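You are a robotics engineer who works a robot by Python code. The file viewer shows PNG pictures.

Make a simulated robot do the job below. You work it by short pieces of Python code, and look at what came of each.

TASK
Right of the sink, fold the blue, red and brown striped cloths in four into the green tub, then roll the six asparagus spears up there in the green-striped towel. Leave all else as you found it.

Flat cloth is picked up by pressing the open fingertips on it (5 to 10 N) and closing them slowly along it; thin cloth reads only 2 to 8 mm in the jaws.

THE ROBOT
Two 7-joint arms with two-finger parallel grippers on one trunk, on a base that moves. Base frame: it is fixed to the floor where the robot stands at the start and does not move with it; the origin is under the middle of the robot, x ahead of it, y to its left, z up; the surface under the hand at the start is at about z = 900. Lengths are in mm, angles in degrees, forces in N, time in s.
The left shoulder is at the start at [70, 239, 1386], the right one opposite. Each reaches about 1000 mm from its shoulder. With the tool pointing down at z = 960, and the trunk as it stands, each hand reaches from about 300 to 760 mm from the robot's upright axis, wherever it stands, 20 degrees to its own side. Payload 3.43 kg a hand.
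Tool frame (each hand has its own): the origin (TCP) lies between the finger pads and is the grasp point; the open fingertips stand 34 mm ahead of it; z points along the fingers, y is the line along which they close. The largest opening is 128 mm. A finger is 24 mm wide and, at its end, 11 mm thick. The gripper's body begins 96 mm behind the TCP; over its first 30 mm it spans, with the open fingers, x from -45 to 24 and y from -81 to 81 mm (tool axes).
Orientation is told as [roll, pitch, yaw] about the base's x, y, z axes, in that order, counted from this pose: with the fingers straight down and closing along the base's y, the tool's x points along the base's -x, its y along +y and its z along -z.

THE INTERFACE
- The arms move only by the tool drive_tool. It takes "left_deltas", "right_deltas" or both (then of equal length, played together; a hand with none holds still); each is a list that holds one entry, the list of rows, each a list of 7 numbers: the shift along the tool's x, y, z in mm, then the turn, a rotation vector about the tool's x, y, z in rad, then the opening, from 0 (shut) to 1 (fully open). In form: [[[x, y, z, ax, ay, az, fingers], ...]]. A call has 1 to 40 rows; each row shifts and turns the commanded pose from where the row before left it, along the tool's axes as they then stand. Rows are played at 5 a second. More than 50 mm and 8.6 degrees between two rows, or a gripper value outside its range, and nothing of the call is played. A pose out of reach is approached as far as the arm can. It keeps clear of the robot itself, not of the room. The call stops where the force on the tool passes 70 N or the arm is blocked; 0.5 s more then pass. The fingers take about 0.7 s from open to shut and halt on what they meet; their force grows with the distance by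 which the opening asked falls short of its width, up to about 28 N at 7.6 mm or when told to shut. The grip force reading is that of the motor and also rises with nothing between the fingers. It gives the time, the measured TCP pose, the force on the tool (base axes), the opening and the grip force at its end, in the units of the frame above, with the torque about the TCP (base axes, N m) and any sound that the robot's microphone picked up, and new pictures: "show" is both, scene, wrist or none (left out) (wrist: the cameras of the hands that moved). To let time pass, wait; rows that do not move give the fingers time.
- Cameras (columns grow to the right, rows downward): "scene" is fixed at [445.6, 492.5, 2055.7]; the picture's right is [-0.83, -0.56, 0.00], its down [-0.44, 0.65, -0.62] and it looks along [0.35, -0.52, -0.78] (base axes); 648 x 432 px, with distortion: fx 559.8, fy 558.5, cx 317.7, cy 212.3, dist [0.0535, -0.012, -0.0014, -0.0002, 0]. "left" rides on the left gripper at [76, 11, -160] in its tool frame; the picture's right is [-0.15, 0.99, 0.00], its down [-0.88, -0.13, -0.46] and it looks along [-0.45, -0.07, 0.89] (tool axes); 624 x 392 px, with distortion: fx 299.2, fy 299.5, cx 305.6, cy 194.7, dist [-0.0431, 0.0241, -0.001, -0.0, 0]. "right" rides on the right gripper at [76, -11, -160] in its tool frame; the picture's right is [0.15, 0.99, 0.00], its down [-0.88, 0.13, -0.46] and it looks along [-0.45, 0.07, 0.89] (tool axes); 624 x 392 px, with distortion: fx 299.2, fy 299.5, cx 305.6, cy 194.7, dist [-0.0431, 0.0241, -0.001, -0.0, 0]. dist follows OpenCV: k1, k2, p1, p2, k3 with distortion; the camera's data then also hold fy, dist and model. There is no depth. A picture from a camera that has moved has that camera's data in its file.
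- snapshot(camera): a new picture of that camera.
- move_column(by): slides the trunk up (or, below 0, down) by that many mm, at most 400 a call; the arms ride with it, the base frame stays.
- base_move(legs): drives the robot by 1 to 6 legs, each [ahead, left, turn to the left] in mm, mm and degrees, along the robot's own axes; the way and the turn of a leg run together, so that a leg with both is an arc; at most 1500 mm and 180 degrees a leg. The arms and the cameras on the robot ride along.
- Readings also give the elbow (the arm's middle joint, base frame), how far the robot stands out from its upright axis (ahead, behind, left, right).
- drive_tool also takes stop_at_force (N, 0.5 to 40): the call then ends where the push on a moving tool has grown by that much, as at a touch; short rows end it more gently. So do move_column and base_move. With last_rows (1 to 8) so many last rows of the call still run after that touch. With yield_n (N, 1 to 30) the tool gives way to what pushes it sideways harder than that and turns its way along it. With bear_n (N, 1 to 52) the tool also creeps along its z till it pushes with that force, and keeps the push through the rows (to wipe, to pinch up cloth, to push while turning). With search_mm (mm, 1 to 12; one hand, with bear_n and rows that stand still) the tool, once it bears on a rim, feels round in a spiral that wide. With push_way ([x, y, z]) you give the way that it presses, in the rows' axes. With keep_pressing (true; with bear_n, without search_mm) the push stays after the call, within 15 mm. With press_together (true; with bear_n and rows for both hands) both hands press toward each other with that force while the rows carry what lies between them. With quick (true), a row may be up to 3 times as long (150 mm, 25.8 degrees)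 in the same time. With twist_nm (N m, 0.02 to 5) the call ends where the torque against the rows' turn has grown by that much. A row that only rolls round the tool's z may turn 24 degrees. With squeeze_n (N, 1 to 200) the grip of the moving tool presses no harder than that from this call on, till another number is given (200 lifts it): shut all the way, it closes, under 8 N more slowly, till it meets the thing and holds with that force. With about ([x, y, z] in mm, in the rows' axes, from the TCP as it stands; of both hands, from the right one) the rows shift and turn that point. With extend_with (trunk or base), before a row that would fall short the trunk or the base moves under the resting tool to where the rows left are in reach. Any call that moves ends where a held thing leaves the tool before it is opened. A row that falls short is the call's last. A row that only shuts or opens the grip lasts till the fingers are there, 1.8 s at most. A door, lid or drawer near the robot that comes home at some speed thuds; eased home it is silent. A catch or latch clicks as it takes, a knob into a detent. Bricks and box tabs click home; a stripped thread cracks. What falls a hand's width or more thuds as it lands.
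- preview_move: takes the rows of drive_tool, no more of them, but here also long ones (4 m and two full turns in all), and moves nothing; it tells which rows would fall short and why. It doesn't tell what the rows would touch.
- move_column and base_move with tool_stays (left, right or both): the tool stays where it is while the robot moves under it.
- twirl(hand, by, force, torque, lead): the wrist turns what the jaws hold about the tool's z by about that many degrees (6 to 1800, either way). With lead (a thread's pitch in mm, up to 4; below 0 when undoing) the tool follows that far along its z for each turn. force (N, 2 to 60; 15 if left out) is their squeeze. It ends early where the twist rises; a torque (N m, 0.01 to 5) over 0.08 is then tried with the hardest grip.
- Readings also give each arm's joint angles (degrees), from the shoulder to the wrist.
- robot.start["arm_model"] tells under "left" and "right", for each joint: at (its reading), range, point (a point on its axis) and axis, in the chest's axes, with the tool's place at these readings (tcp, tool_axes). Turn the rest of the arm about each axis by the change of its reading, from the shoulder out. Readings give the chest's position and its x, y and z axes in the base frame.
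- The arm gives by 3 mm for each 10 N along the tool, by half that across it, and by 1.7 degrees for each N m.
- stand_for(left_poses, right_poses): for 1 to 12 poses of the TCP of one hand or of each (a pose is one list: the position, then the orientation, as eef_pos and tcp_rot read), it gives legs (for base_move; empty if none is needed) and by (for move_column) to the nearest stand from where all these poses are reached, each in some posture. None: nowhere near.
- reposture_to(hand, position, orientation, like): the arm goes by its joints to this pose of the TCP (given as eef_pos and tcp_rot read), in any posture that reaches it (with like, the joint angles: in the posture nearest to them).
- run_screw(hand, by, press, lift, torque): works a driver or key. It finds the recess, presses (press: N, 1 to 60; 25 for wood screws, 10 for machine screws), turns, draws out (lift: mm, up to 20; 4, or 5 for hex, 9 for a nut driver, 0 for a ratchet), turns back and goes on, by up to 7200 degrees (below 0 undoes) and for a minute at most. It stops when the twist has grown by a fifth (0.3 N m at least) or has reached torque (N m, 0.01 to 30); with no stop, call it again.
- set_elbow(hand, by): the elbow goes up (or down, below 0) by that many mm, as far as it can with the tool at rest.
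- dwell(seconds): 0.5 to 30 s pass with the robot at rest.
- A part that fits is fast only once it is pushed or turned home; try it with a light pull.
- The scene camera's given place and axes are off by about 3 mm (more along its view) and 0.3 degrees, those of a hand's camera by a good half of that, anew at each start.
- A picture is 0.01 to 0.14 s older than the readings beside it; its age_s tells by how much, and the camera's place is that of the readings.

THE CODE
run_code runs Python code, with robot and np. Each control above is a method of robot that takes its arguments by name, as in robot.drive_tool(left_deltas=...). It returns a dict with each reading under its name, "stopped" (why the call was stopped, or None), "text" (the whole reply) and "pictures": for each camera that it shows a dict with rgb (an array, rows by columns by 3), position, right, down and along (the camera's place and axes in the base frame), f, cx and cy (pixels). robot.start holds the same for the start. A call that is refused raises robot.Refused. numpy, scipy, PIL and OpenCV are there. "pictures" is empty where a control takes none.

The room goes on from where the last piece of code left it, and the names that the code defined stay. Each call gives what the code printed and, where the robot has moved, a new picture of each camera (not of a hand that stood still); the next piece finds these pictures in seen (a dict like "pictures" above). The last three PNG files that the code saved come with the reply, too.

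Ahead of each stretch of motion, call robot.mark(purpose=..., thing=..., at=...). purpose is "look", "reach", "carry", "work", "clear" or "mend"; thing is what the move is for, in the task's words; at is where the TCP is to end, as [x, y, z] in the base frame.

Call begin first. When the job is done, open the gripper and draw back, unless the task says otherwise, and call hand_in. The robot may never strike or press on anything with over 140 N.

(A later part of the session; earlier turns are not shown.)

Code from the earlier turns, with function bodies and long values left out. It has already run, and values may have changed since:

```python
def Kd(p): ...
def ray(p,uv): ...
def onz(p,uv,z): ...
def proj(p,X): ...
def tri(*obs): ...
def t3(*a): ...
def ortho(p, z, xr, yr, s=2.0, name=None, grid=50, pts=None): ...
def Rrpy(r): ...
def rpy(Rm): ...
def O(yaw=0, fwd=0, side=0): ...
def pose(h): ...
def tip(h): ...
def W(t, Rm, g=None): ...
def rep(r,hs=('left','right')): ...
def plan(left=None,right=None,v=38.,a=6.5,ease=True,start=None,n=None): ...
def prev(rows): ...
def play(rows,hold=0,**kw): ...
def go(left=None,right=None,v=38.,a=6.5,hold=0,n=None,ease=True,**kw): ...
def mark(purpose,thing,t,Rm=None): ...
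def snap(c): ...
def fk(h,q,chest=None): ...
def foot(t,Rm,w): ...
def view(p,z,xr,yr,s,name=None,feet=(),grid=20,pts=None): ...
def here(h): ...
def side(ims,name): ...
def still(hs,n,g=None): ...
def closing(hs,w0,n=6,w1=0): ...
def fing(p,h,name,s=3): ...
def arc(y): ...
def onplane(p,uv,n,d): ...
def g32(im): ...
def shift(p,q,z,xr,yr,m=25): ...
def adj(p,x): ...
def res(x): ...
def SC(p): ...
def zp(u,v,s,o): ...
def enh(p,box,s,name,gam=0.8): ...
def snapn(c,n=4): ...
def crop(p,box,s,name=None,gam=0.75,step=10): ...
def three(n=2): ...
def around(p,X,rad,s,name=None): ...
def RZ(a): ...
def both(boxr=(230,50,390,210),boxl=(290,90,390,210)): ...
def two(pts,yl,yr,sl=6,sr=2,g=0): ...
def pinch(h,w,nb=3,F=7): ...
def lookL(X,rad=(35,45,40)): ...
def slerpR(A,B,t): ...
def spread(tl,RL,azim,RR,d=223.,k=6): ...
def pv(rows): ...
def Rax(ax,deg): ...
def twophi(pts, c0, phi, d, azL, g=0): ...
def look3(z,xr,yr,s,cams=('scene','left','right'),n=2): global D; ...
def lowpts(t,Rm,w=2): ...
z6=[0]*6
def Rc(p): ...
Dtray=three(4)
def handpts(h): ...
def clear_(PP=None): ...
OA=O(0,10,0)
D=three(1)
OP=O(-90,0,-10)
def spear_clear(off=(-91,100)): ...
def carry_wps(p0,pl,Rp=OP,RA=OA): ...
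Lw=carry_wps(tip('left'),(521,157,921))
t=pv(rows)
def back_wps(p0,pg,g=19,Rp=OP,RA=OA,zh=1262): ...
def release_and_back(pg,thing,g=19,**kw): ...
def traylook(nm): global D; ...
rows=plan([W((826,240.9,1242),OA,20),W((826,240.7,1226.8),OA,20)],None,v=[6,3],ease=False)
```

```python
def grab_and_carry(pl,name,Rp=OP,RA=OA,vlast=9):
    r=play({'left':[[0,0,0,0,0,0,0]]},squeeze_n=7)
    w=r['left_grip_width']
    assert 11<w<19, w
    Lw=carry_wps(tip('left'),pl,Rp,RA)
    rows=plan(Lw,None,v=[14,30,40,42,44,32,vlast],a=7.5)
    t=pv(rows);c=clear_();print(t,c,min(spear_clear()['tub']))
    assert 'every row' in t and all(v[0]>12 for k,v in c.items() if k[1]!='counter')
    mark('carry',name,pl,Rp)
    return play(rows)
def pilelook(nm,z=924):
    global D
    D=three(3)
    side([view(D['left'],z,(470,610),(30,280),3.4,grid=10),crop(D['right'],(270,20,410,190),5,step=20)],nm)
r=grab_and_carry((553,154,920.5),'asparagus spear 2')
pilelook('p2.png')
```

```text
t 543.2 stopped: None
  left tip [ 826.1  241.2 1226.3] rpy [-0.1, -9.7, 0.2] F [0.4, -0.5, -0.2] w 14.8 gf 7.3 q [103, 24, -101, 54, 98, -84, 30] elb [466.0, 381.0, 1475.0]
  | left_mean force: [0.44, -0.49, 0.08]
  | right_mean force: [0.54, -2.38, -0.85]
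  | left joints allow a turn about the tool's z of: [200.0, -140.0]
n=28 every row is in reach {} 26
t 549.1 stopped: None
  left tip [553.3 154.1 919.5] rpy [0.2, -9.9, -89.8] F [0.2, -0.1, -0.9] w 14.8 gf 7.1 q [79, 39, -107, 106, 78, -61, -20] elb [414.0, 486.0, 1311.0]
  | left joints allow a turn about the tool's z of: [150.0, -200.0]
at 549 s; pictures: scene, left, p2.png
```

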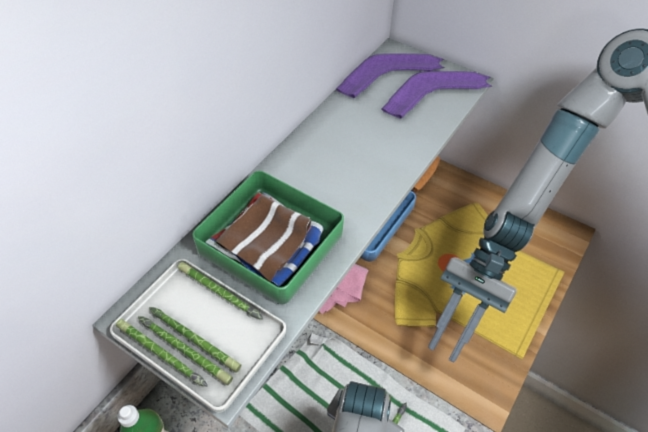

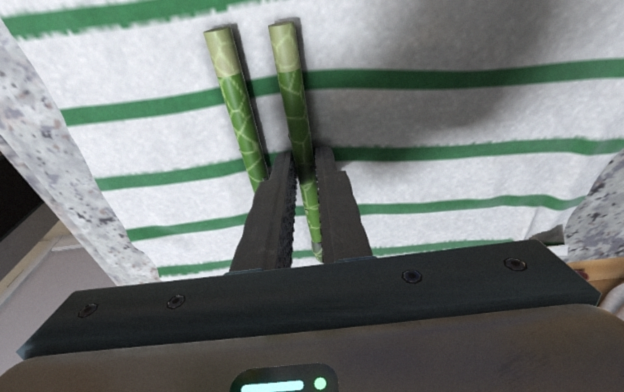

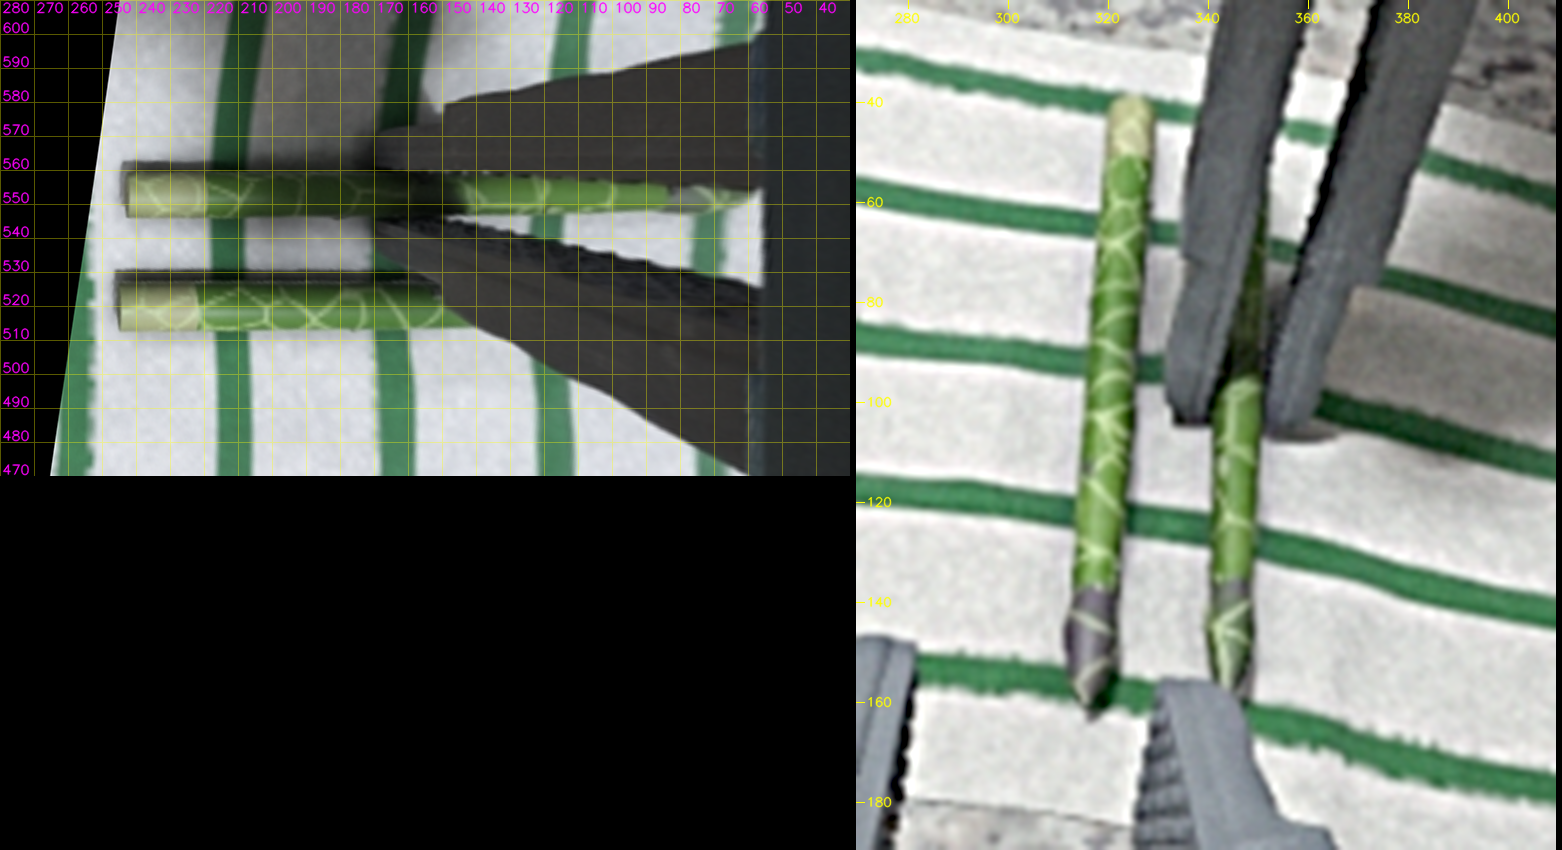

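```python
r=release_and_back((825,266.5,1226.5),('asparagus spear 2','asparagus spear 3'),g=20,zh=1252)
def traylook(nm):
    global D
    D=three(3)
    side([view(D['left'],1230.5,(720,960),(160,350),3.4,grid=10),crop(D['right'],(270,20,410,190),4.8,step=20)],nm)
traylook('t3.png')
```

```text
n=25 every row is in reach {('left', 'shelf'): (42, 7)}
t 549.6 stopped: None
  left tip [553.6 153.6 919.6] rpy [0.2, -9.9, -89.8] F [0.7, -0.1, -0.7] w 19.8 gf 0.0 q [79, 39, -106, 106, 78, -61, -20] elb [414.0, 485.0, 1311.1]
  | left_mean force: [0.42, -0.2, -0.76]
  | right_mean force: [0.18, -2.77, -0.83]
  | left joints allow a turn about the tool's z of: [150.0, -200.0]
t 555.2 stopped: None
  left tip [ 825.7  265.1 1252.3] rpy [0.2, -10.0, -0.5] F [0.2, -0.9, 0.0] w 19.8 gf 0.1 q [105, 25, -102, 53, 100, -85, 27] elb [460.0, 390.0, 1489.0]
  | left joints allow a turn about the tool's z of: [190.0, -150.0]
at 555 s; pictures: scene, left, t3.png
```

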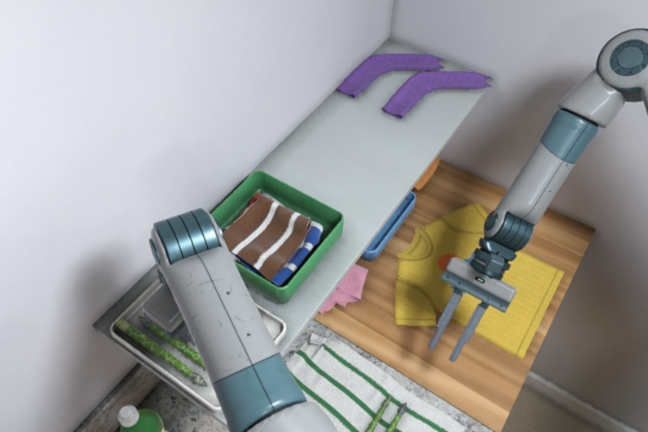

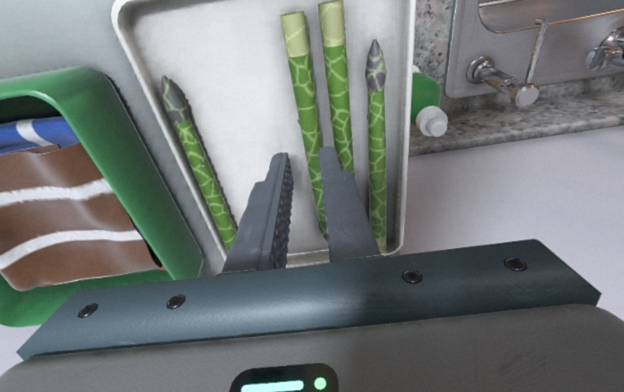

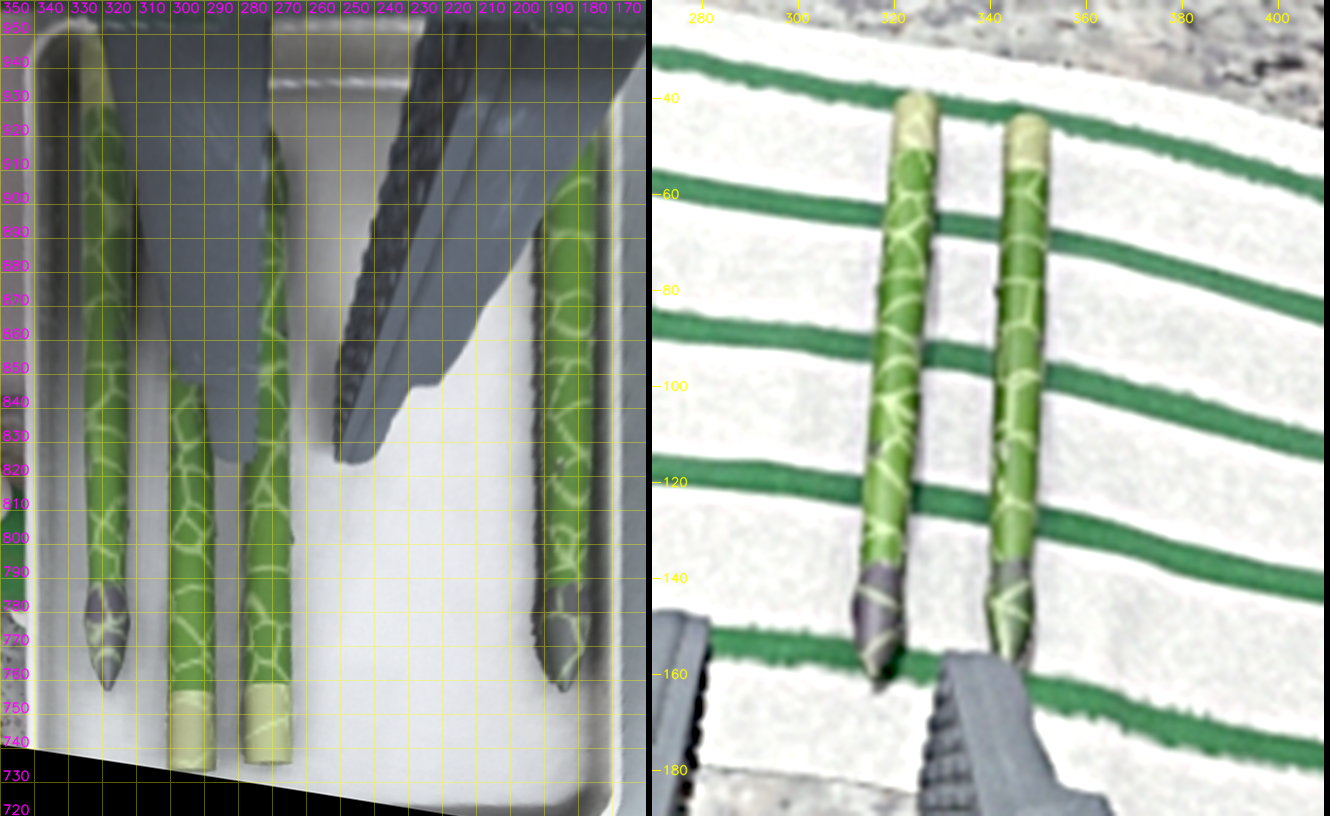

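```python
rows=plan([W((825,266.6,1239),OA,20),W((825,266.2,1234),OA,20),W((825,264.8,1226.8),OA,20)],None,v=[5,3,3],ease=False)
r=play(rows,stop_at_force=8)
if not r['stopped']:
    r=grab_and_carry((536.5,155,935.5),'asparagus spear 3')
    pilelook('p3.png')
else: traylook('t3b.png')
```

```text
t 557.2 stopped: None
  left tip [ 824.9  264.9 1226.5] rpy [-0.1, -10.0, 0.5] F [0.6, -1.2, -0.1] w 19.8 gf 0.0 q [104, 26, -102, 55, 98, -83, 29] elb [460.0, 397.0, 1475.0]
  | left joints allow a turn about the tool's z of: [200.0, -140.0]
t 557.7 stopped: None
  left tip [ 825.   264.8 1226.3] rpy [-0.1, -9.9, 0.5] F [0.9, -0.1, 0.9] w 15.1 gf 3.8 q [103, 26, -102, 55, 98, -83, 29] elb [460.1, 396.0, 1475.0]
  | left_mean force: [0.45, -0.64, 0.08]
  | right_mean force: [0.47, -2.56, -0.5]
  | left joints allow a turn about the tool's z of: [200.0, -140.0]
n=28 every row is in reach {} 32
t 563.6 stopped: None
  left tip [536.5 155.9 935.9] rpy [-0.1, -10.1, -90.2] F [0.5, -0.4, -0.5] w 14.6 gf 6.9 q [80, 41, -106, 110, 78, -62, -19] elb [407.0, 496.0, 1318.0]
  | left joints allow a turn about the tool's z of: [150.0, -190.0]
at 564 s; pictures: scene, left, p3.png
```

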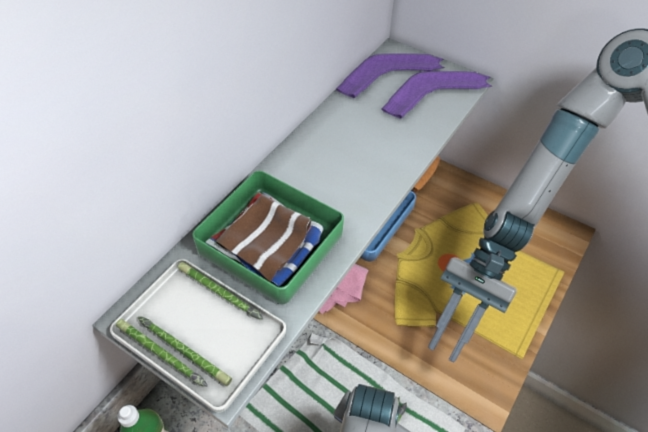

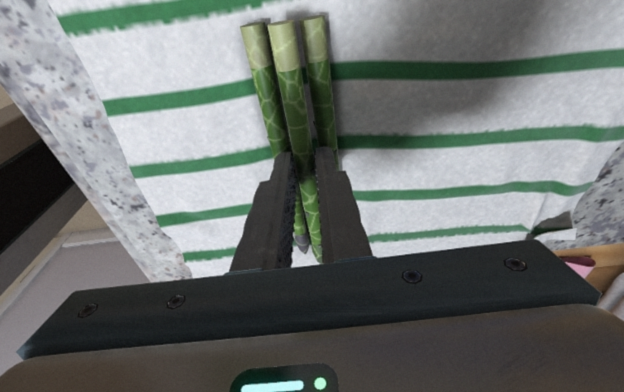

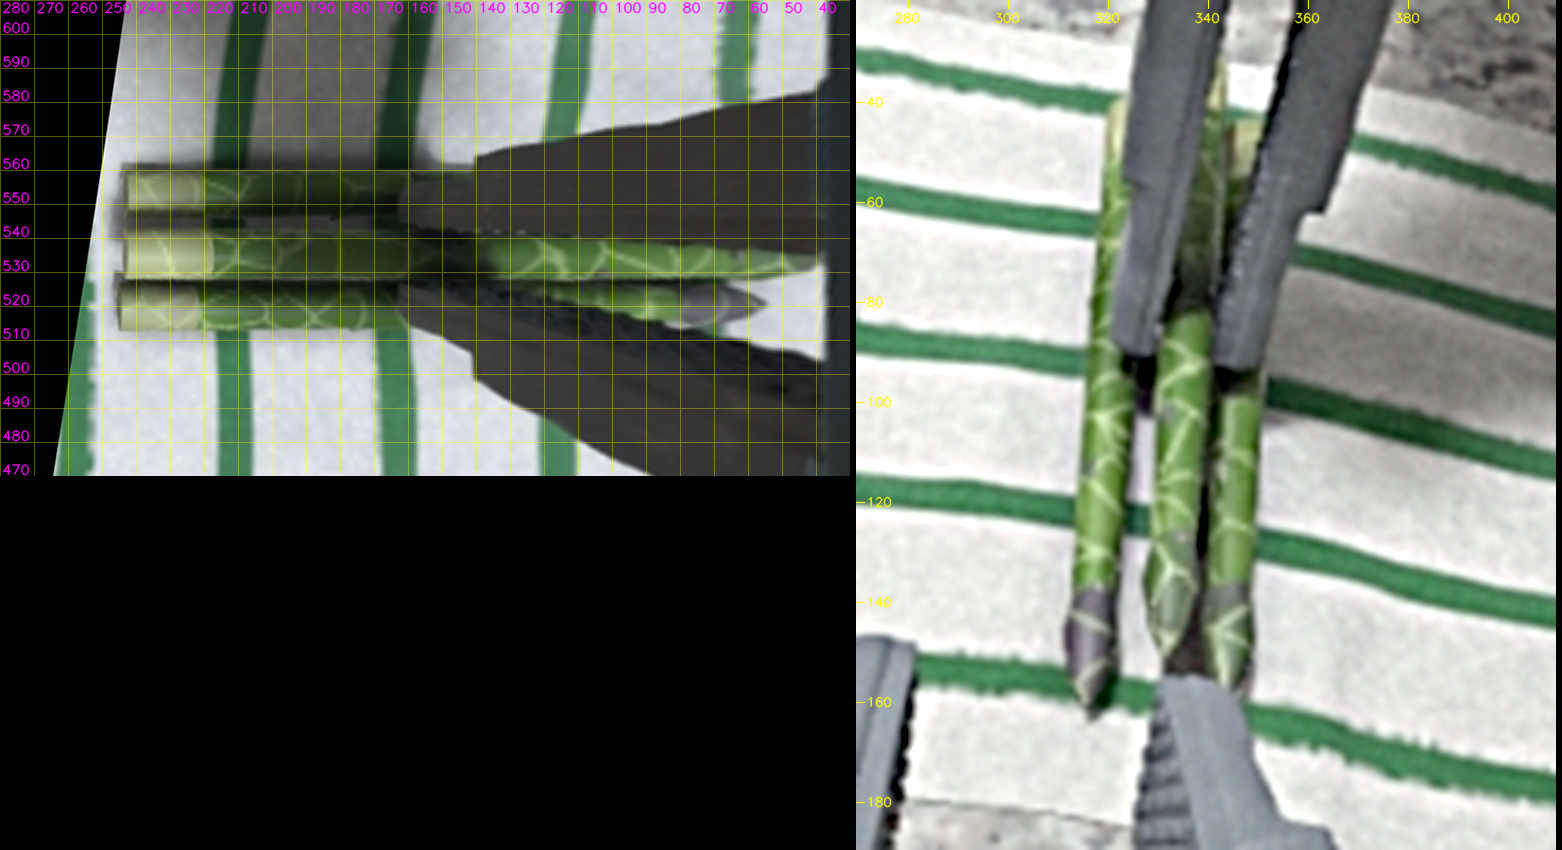

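```python
r=release_and_back((823,291,1226.5),('asparagus spear 3','asparagus spear 4'),g=20,zh=1254)
traylook('t4.png')
```

```text
n=25 every row is in reach {}
t 564.2 stopped: None
  left tip [536.8 155.5 935.9] rpy [-0.2, -10.2, -90.2] F [0.6, -0.4, -0.1] w 19.5 gf 0.0 q [80, 41, -106, 110, 78, -62, -19] elb [408.0, 496.0, 1318.0]
  | left_mean force: [0.59, -0.33, -0.28]
  | right_mean force: [0.72, -2.23, -0.66]
  | left joints allow a turn about the tool's z of: [150.0, -190.0]
t 569.8 stopped: None
  left tip [ 821.9  291.4 1255.5] rpy [-0.2, -10.3, 0.2] F [0.5, -0.6, -0.3] w 19.5 gf 0.0 q [105, 28, -101, 54, 99, -86, 26] elb [452.0, 410.0, 1488.0]
  | left joints allow a turn about the tool's z of: [190.0, -150.0]
at 570 s; pictures: scene, left, t4.png
```

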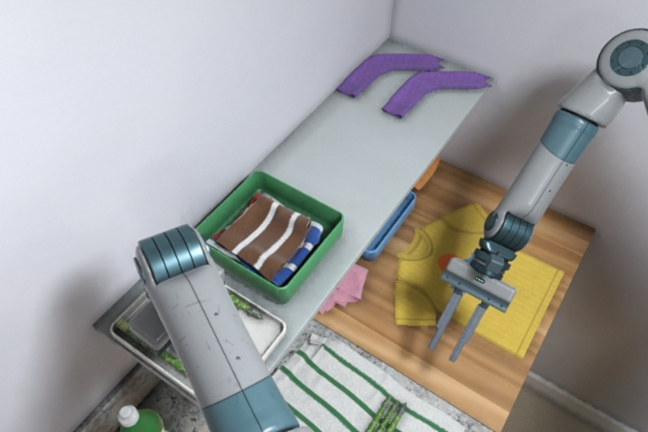

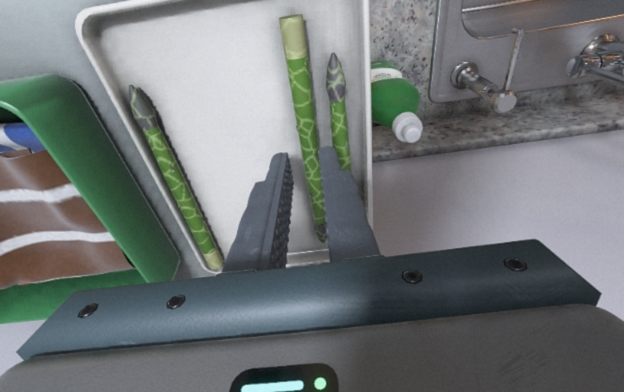

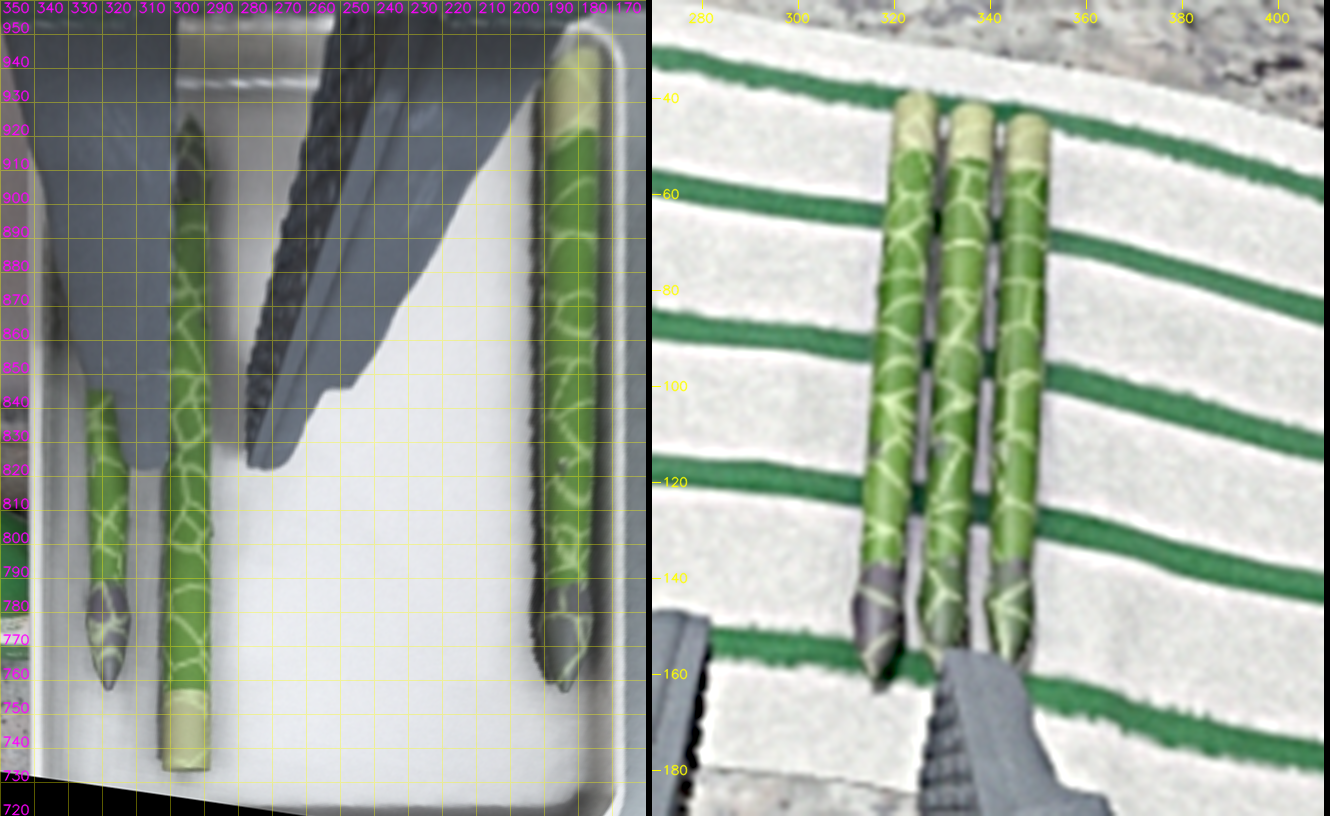

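```python
rows=plan([W((823,291.0,1240),OA,20),W((823,290.4,1235),OA,20),W((823,289,1226.8),OA,20)],None,v=[5,3,3],ease=False)
r=play(rows,stop_at_force=8)
if not r['stopped']:
    r=grab_and_carry((528.5,155,936),'asparagus spear 4')
    pilelook('p4.png',937)
else: traylook('t4b.png')
```

```text
t 572.0 stopped: None
  left tip [ 822.3  288.7 1226.5] rpy [0.2, -10.0, -0.4] F [0.5, -0.7, 0.4] w 19.5 gf 0.1 q [103, 28, -101, 56, 97, -84, 27] elb [455.0, 412.0, 1472.0]
  | left joints allow a turn about the tool's z of: [190.0, -150.0]
t 572.5 stopped: None
  left tip [ 823.   289.3 1226.3] rpy [0.2, -9.9, -0.4] F [0.3, -0.7, 0.2] w 15.1 gf 3.7 q [103, 28, -101, 55, 97, -84, 26] elb [455.0, 411.0, 1472.0]
  | left_mean force: [0.26, -0.77, 0.32]
  | right_mean force: [0.51, -2.09, -0.56]
  | left joints allow a turn about the tool's z of: [190.0, -150.0]
n=28 every row is in reach {} 40
t 578.4 stopped: None
  left tip [528.3 153.1 936. ] rpy [-0.1, -10.2, -89.9] F [0.7, 0.0, -0.6] w 14.6 gf 6.5 q [79, 41, -106, 111, 76, -62, -17] elb [406.0, 497.0, 1317.0]
  | left joints allow a turn about the tool's z of: [160.0, -190.0]
at 578 s; pictures: scene, left, p4.png
```

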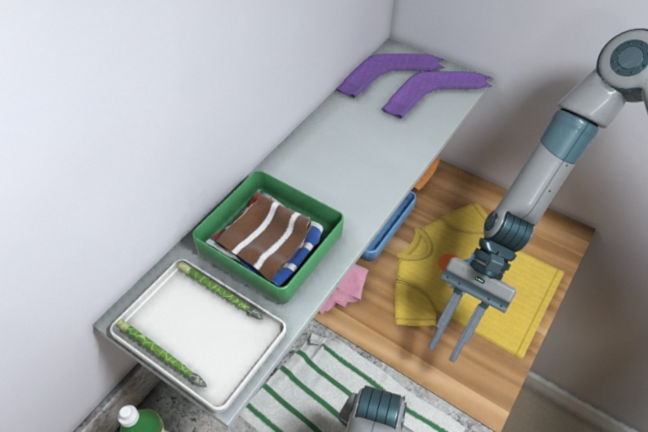

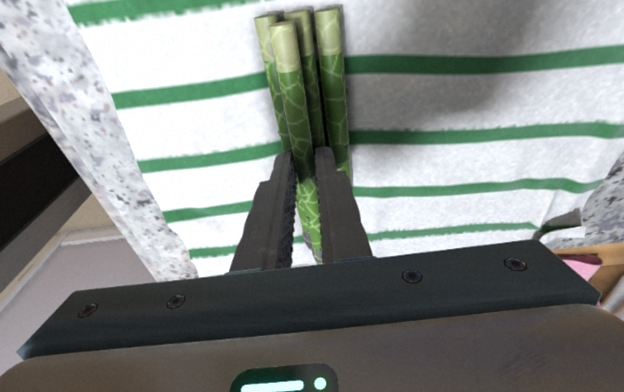

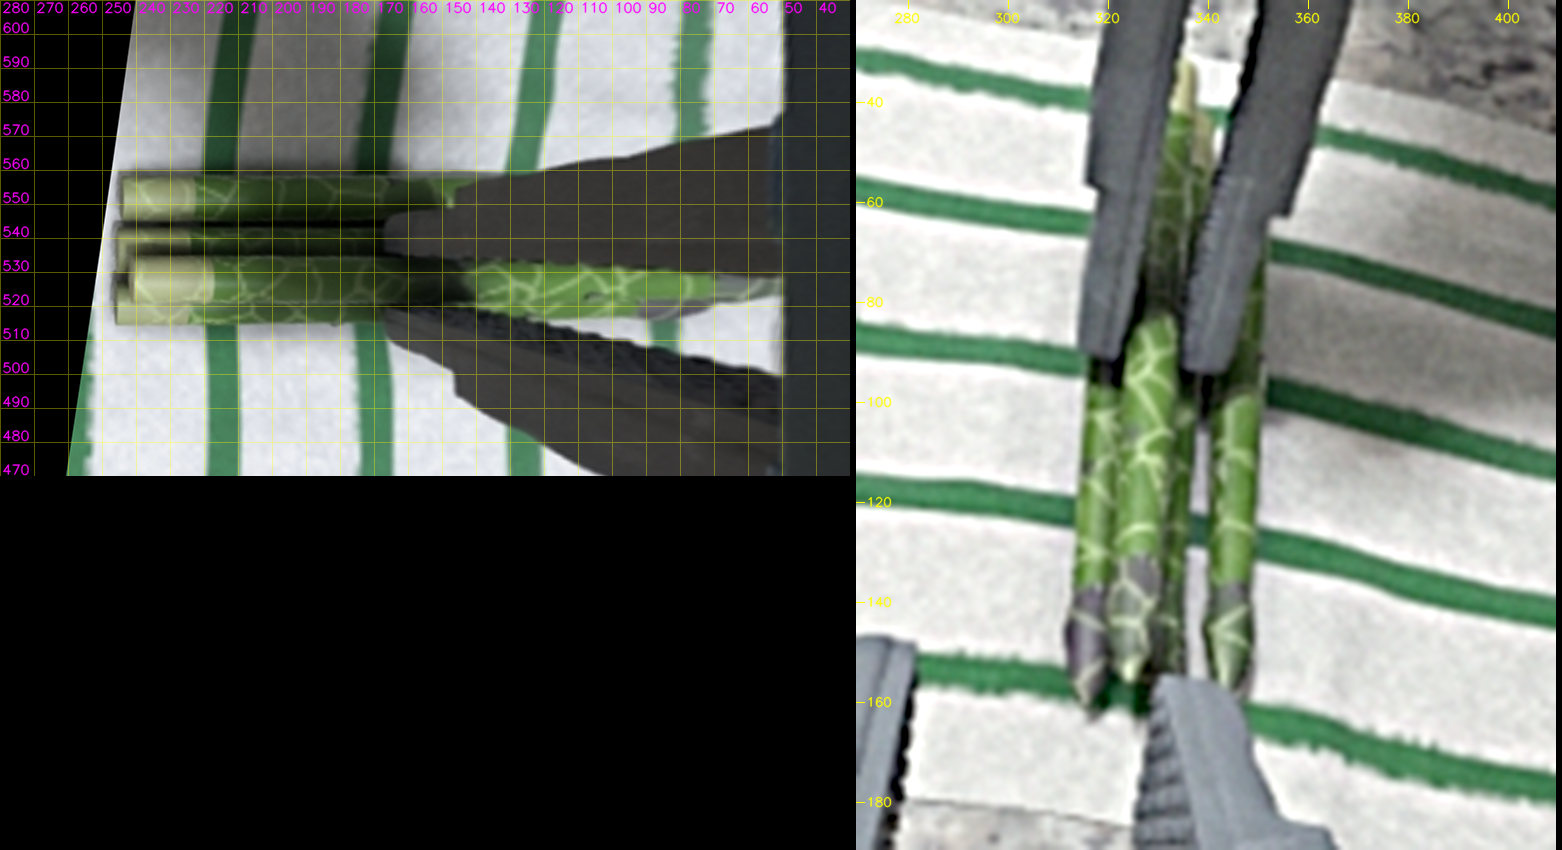

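```python
D4=D
r=release_and_back((842,314,1226.5),('asparagus spear 4','asparagus spear 5'),g=20,zh=1268)
traylook('t5.png');D5=D
side([crop(D5['left'],(220,0,400,270),3.2,step=20),crop(Dtray['left'],(320,0,624,210),3.2,step=20)],'t5b.png')
```

```text
n=25 every row is in reach {}
t 579.2 stopped: None
  left tip [528.4 152.7 935.9] rpy [-0.1, -10.2, -89.9] F [0.4, -0.4, -0.1] w 19.5 gf 0.0 q [79, 41, -106, 111, 76, -62, -17] elb [406.0, 497.0, 1317.0]
  | left_mean force: [0.58, -0.17, -0.23]
  | right_mean force: [0.74, -2.68, -0.54]
  | left joints allow a turn about the tool's z of: [160.0, -190.0]
t 585.3 stopped: None
  left tip [ 841.8  314.5 1268.5] rpy [0.0, -10.1, 0.4] F [0.6, -0.5, 0.2] w 19.5 gf 0.0 q [105, 25, -100, 43, 98, -88, 19] elb [461.0, 388.0, 1488.0]
  | left joints allow a turn about the tool's z of: [190.0, -150.0]
at 585 s; pictures: scene, left, t5.png, t5b.png
```

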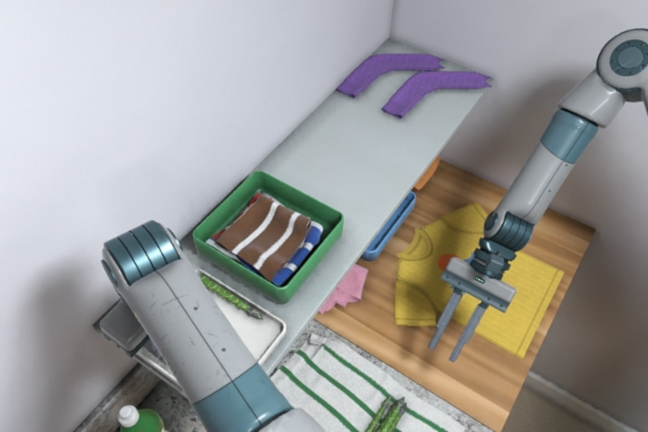

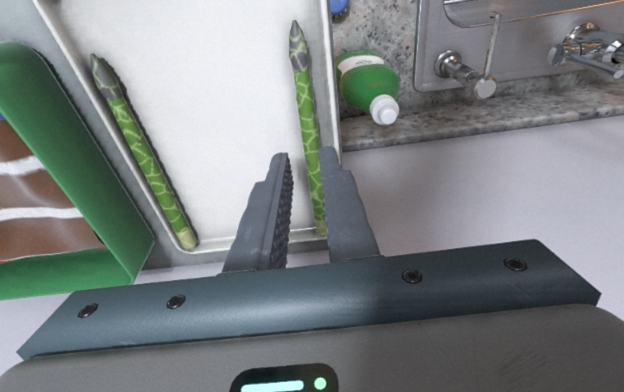

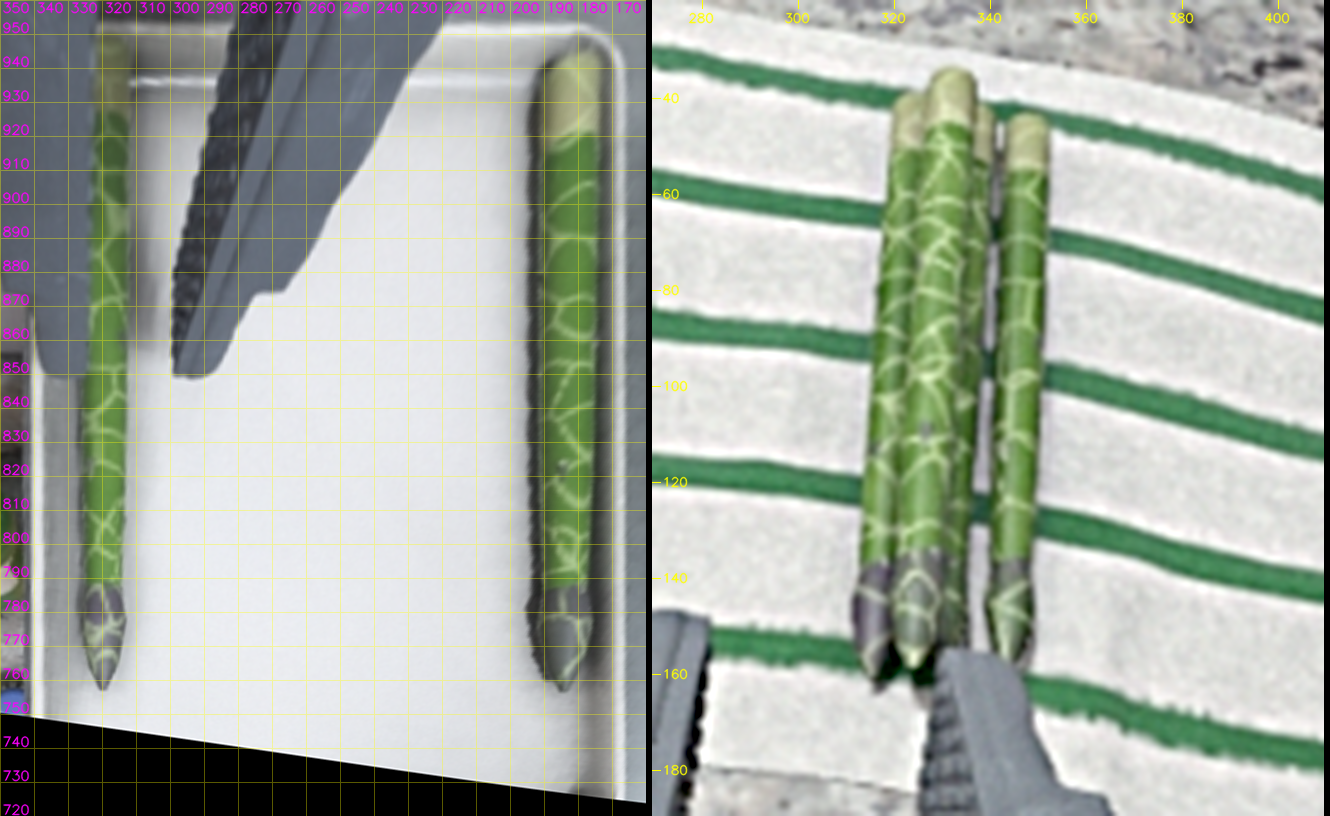

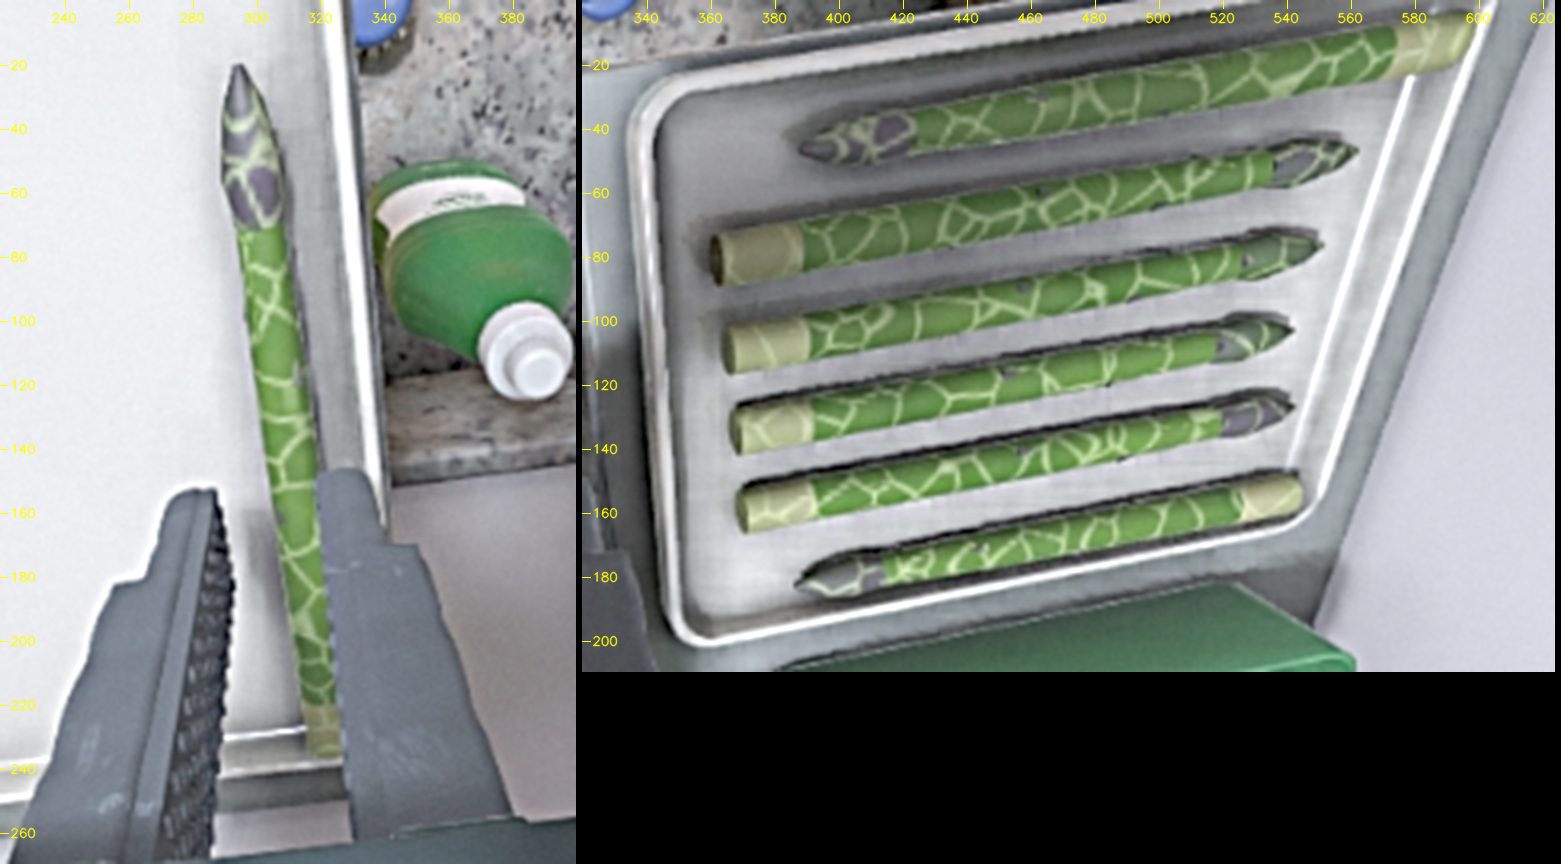

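```python
mark('reach','asparagus spear 5',(852,312,1240),OA)
# wall-side finger: inner face at c+9.75, outer at c+20.75
rows=plan([W((853,312.8,1250),OA,20),W((853,312.3,1241),OA,20),W((853,311.3,1236),OA,20)],None,v=[5,3,2.5],ease=False)
r=play(rows,stop_at_force=3.5)
traylook('t5c.png')
```

```text
t 588.0 stopped: stopped in row 10 (left hand): the force on the tool changed by as much as was asked; the commanded pose now lies on the row's line, as far along as the tool got
  left tip [ 853.1  311.7 1240. ] rpy [0.0, -10.0, -0.1] F [0.3, -0.7, 1.1] w 19.8 gf 0.7 q [102, 23, -99, 40, 98, -86, 16] elb [468.9, 376.0, 1470.0]
  | left joints allow a turn about the tool's z of: [180.0, -160.0]
  | stopped in row 10 (left hand): the force on the tool changed by as much as was asked; the commanded pose now lies on the row's line, as far along as the tool got
at 588 s; pictures: scene, left, t5c.png
```

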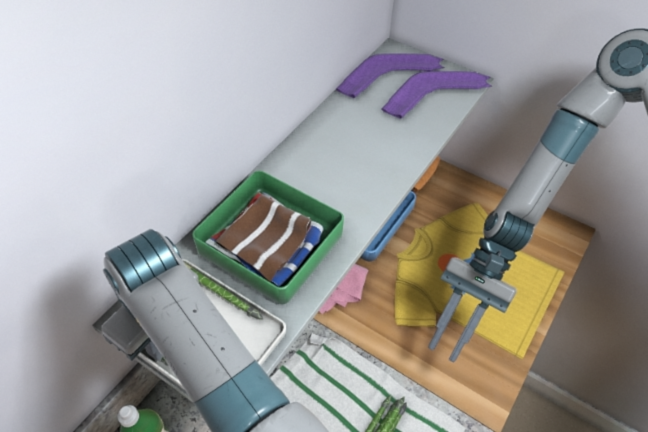

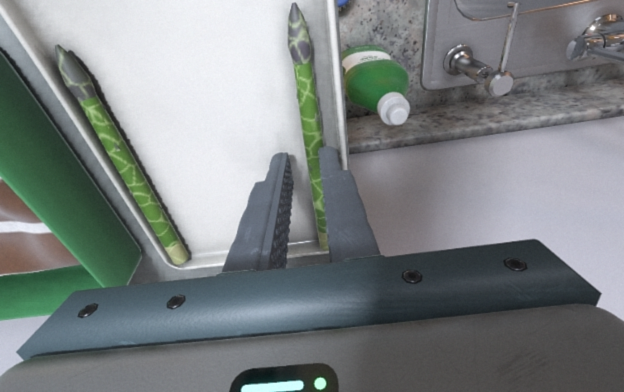

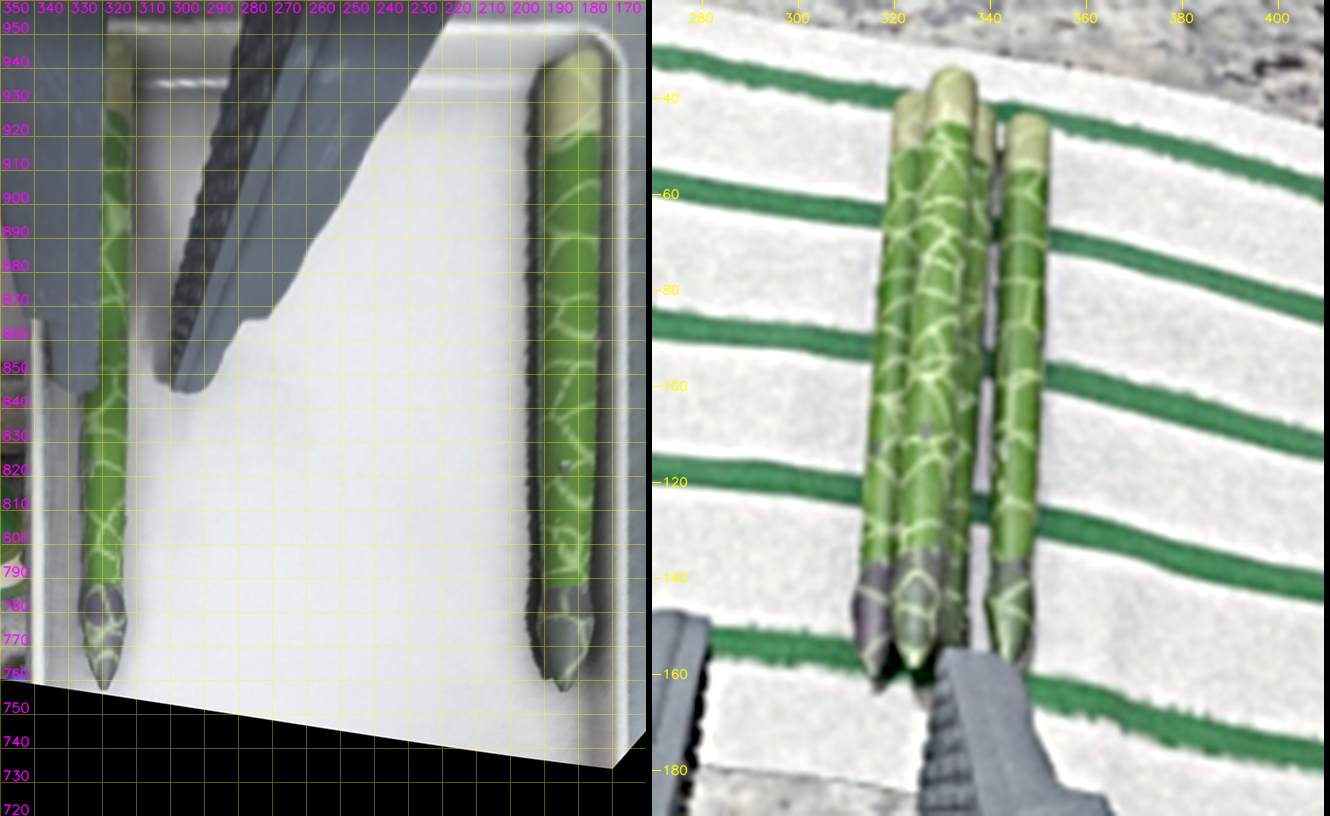

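```python
rows=plan([W((853,309,1239.2),OA,20),W((853,296,1239.2),OA,20)],None,v=[3,4],ease=False)
r=play(rows,stop_at_force=9)
traylook('t5d.png')
```

```text
t 589.4 stopped: None
  left tip [ 852.5  296.7 1239.8] rpy [0.3, -10.0, -0.1] F [-0.2, 0.7, 4.4] w 19.8 gf 0.1 q [102, 22, -99, 40, 97, -86, 18] elb [471.0, 370.0, 1470.0]
  | left joints allow a turn about the tool's z of: [190.0, -150.0]
at 589 s; pictures: scene, left, t5d.png
```

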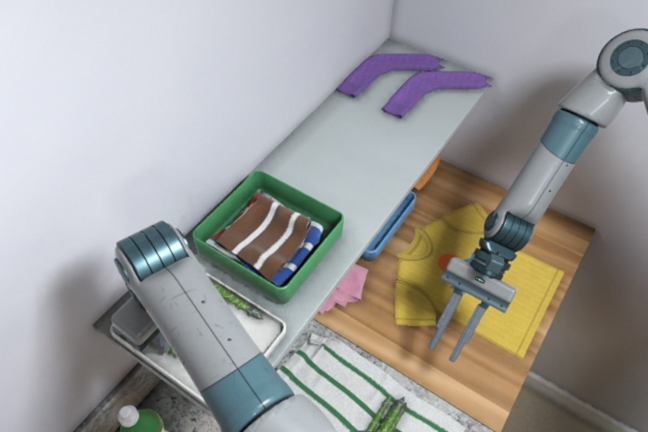

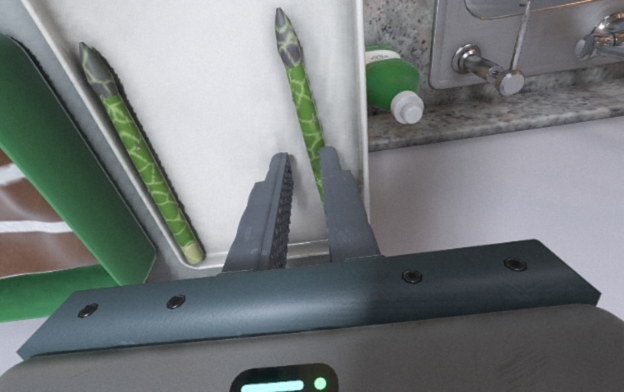

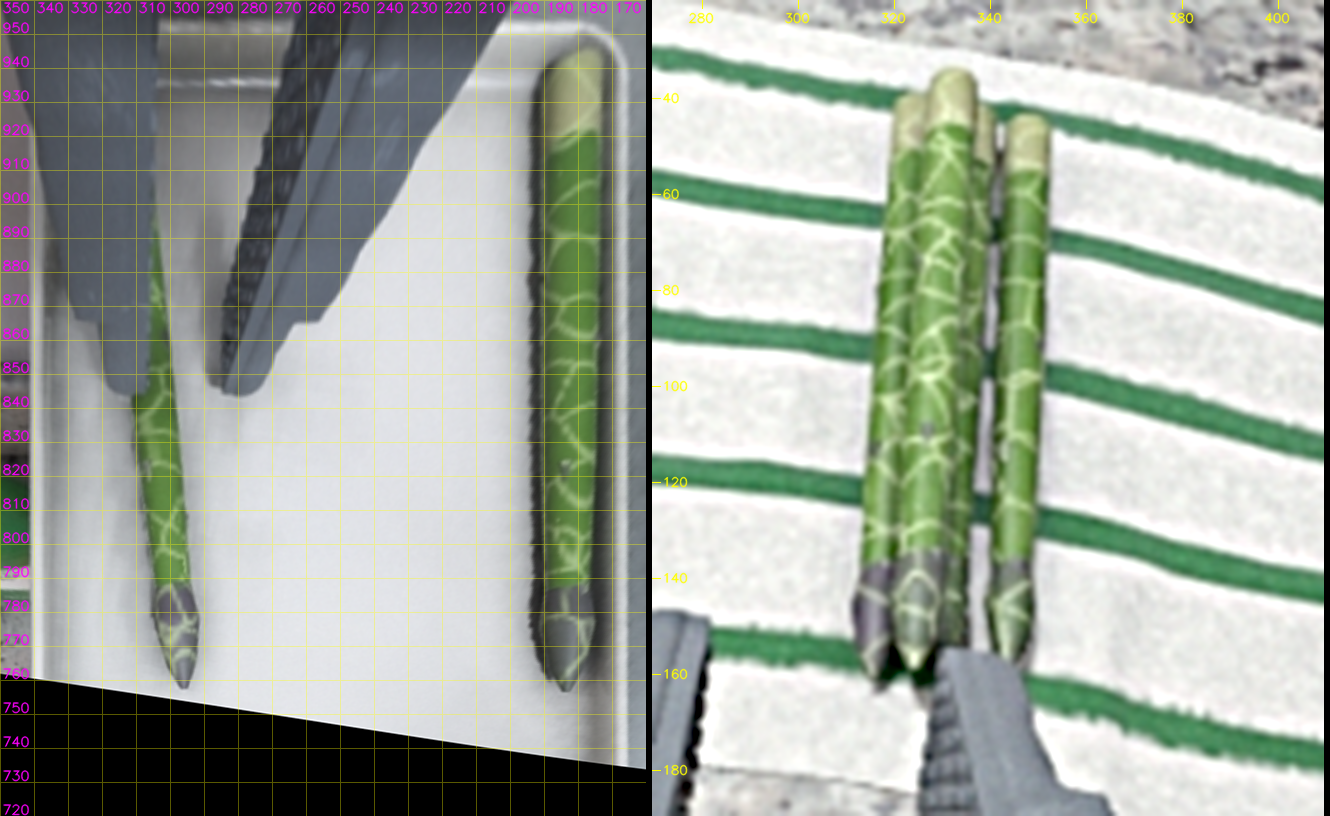

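```python
RA5=RZ(5)@OA
rows=plan([W((853,298,1242),OA,20),W((853,304.8,1240),RA5,20),W((853,305.2,1226.8),RA5,20)],None,v=[3,4,3.5],ease=False)
r=play(rows,stop_at_force=8)
if not r['stopped']:
    r=grab_and_carry((545,150.5,949.5),'asparagus spear 5',RA=RA5)
    pilelook('p5.png',945)
else: traylook('t5e.png')
```

```text
t 591.5 stopped: None
  left tip [ 853.2  304.8 1226.4] rpy [-0.1, -9.9, 4.9] F [0.8, -0.5, 0.1] w 19.5 gf 0.1 q [101, 23, -99, 41, 96, -86, 23] elb [471.0, 374.0, 1462.0]
  | left joints allow a turn about the tool's z of: [190.0, -150.0]
t 592.0 stopped: None
  left tip [ 853.3  304.9 1226.4] rpy [-0.1, -9.8, 4.9] F [0.4, -0.5, 0.3] w 15.1 gf 4.5 q [101, 22, -99, 41, 96, -86, 23] elb [472.0, 373.0, 1462.0]
  | left_mean force: [0.58, -0.46, 0.47]
  | right_mean force: [0.45, -2.64, -0.68]
  | left joints allow a turn about the tool's z of: [190.0, -150.0]
n=28 every row is in reach {} 47
t 598.6 stopped: None
  left tip [546.  149.5 948.1] rpy [0.3, -10.1, -90.0] F [1.0, -0.2, -0.7] w 14.6 gf 7.2 q [80, 40, -103, 109, 78, -64, -19] elb [410.0, 492.0, 1318.0]
  | left joints allow a turn about the tool's z of: [150.0, -190.0]
at 599 s; pictures: scene, left, p5.png
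```

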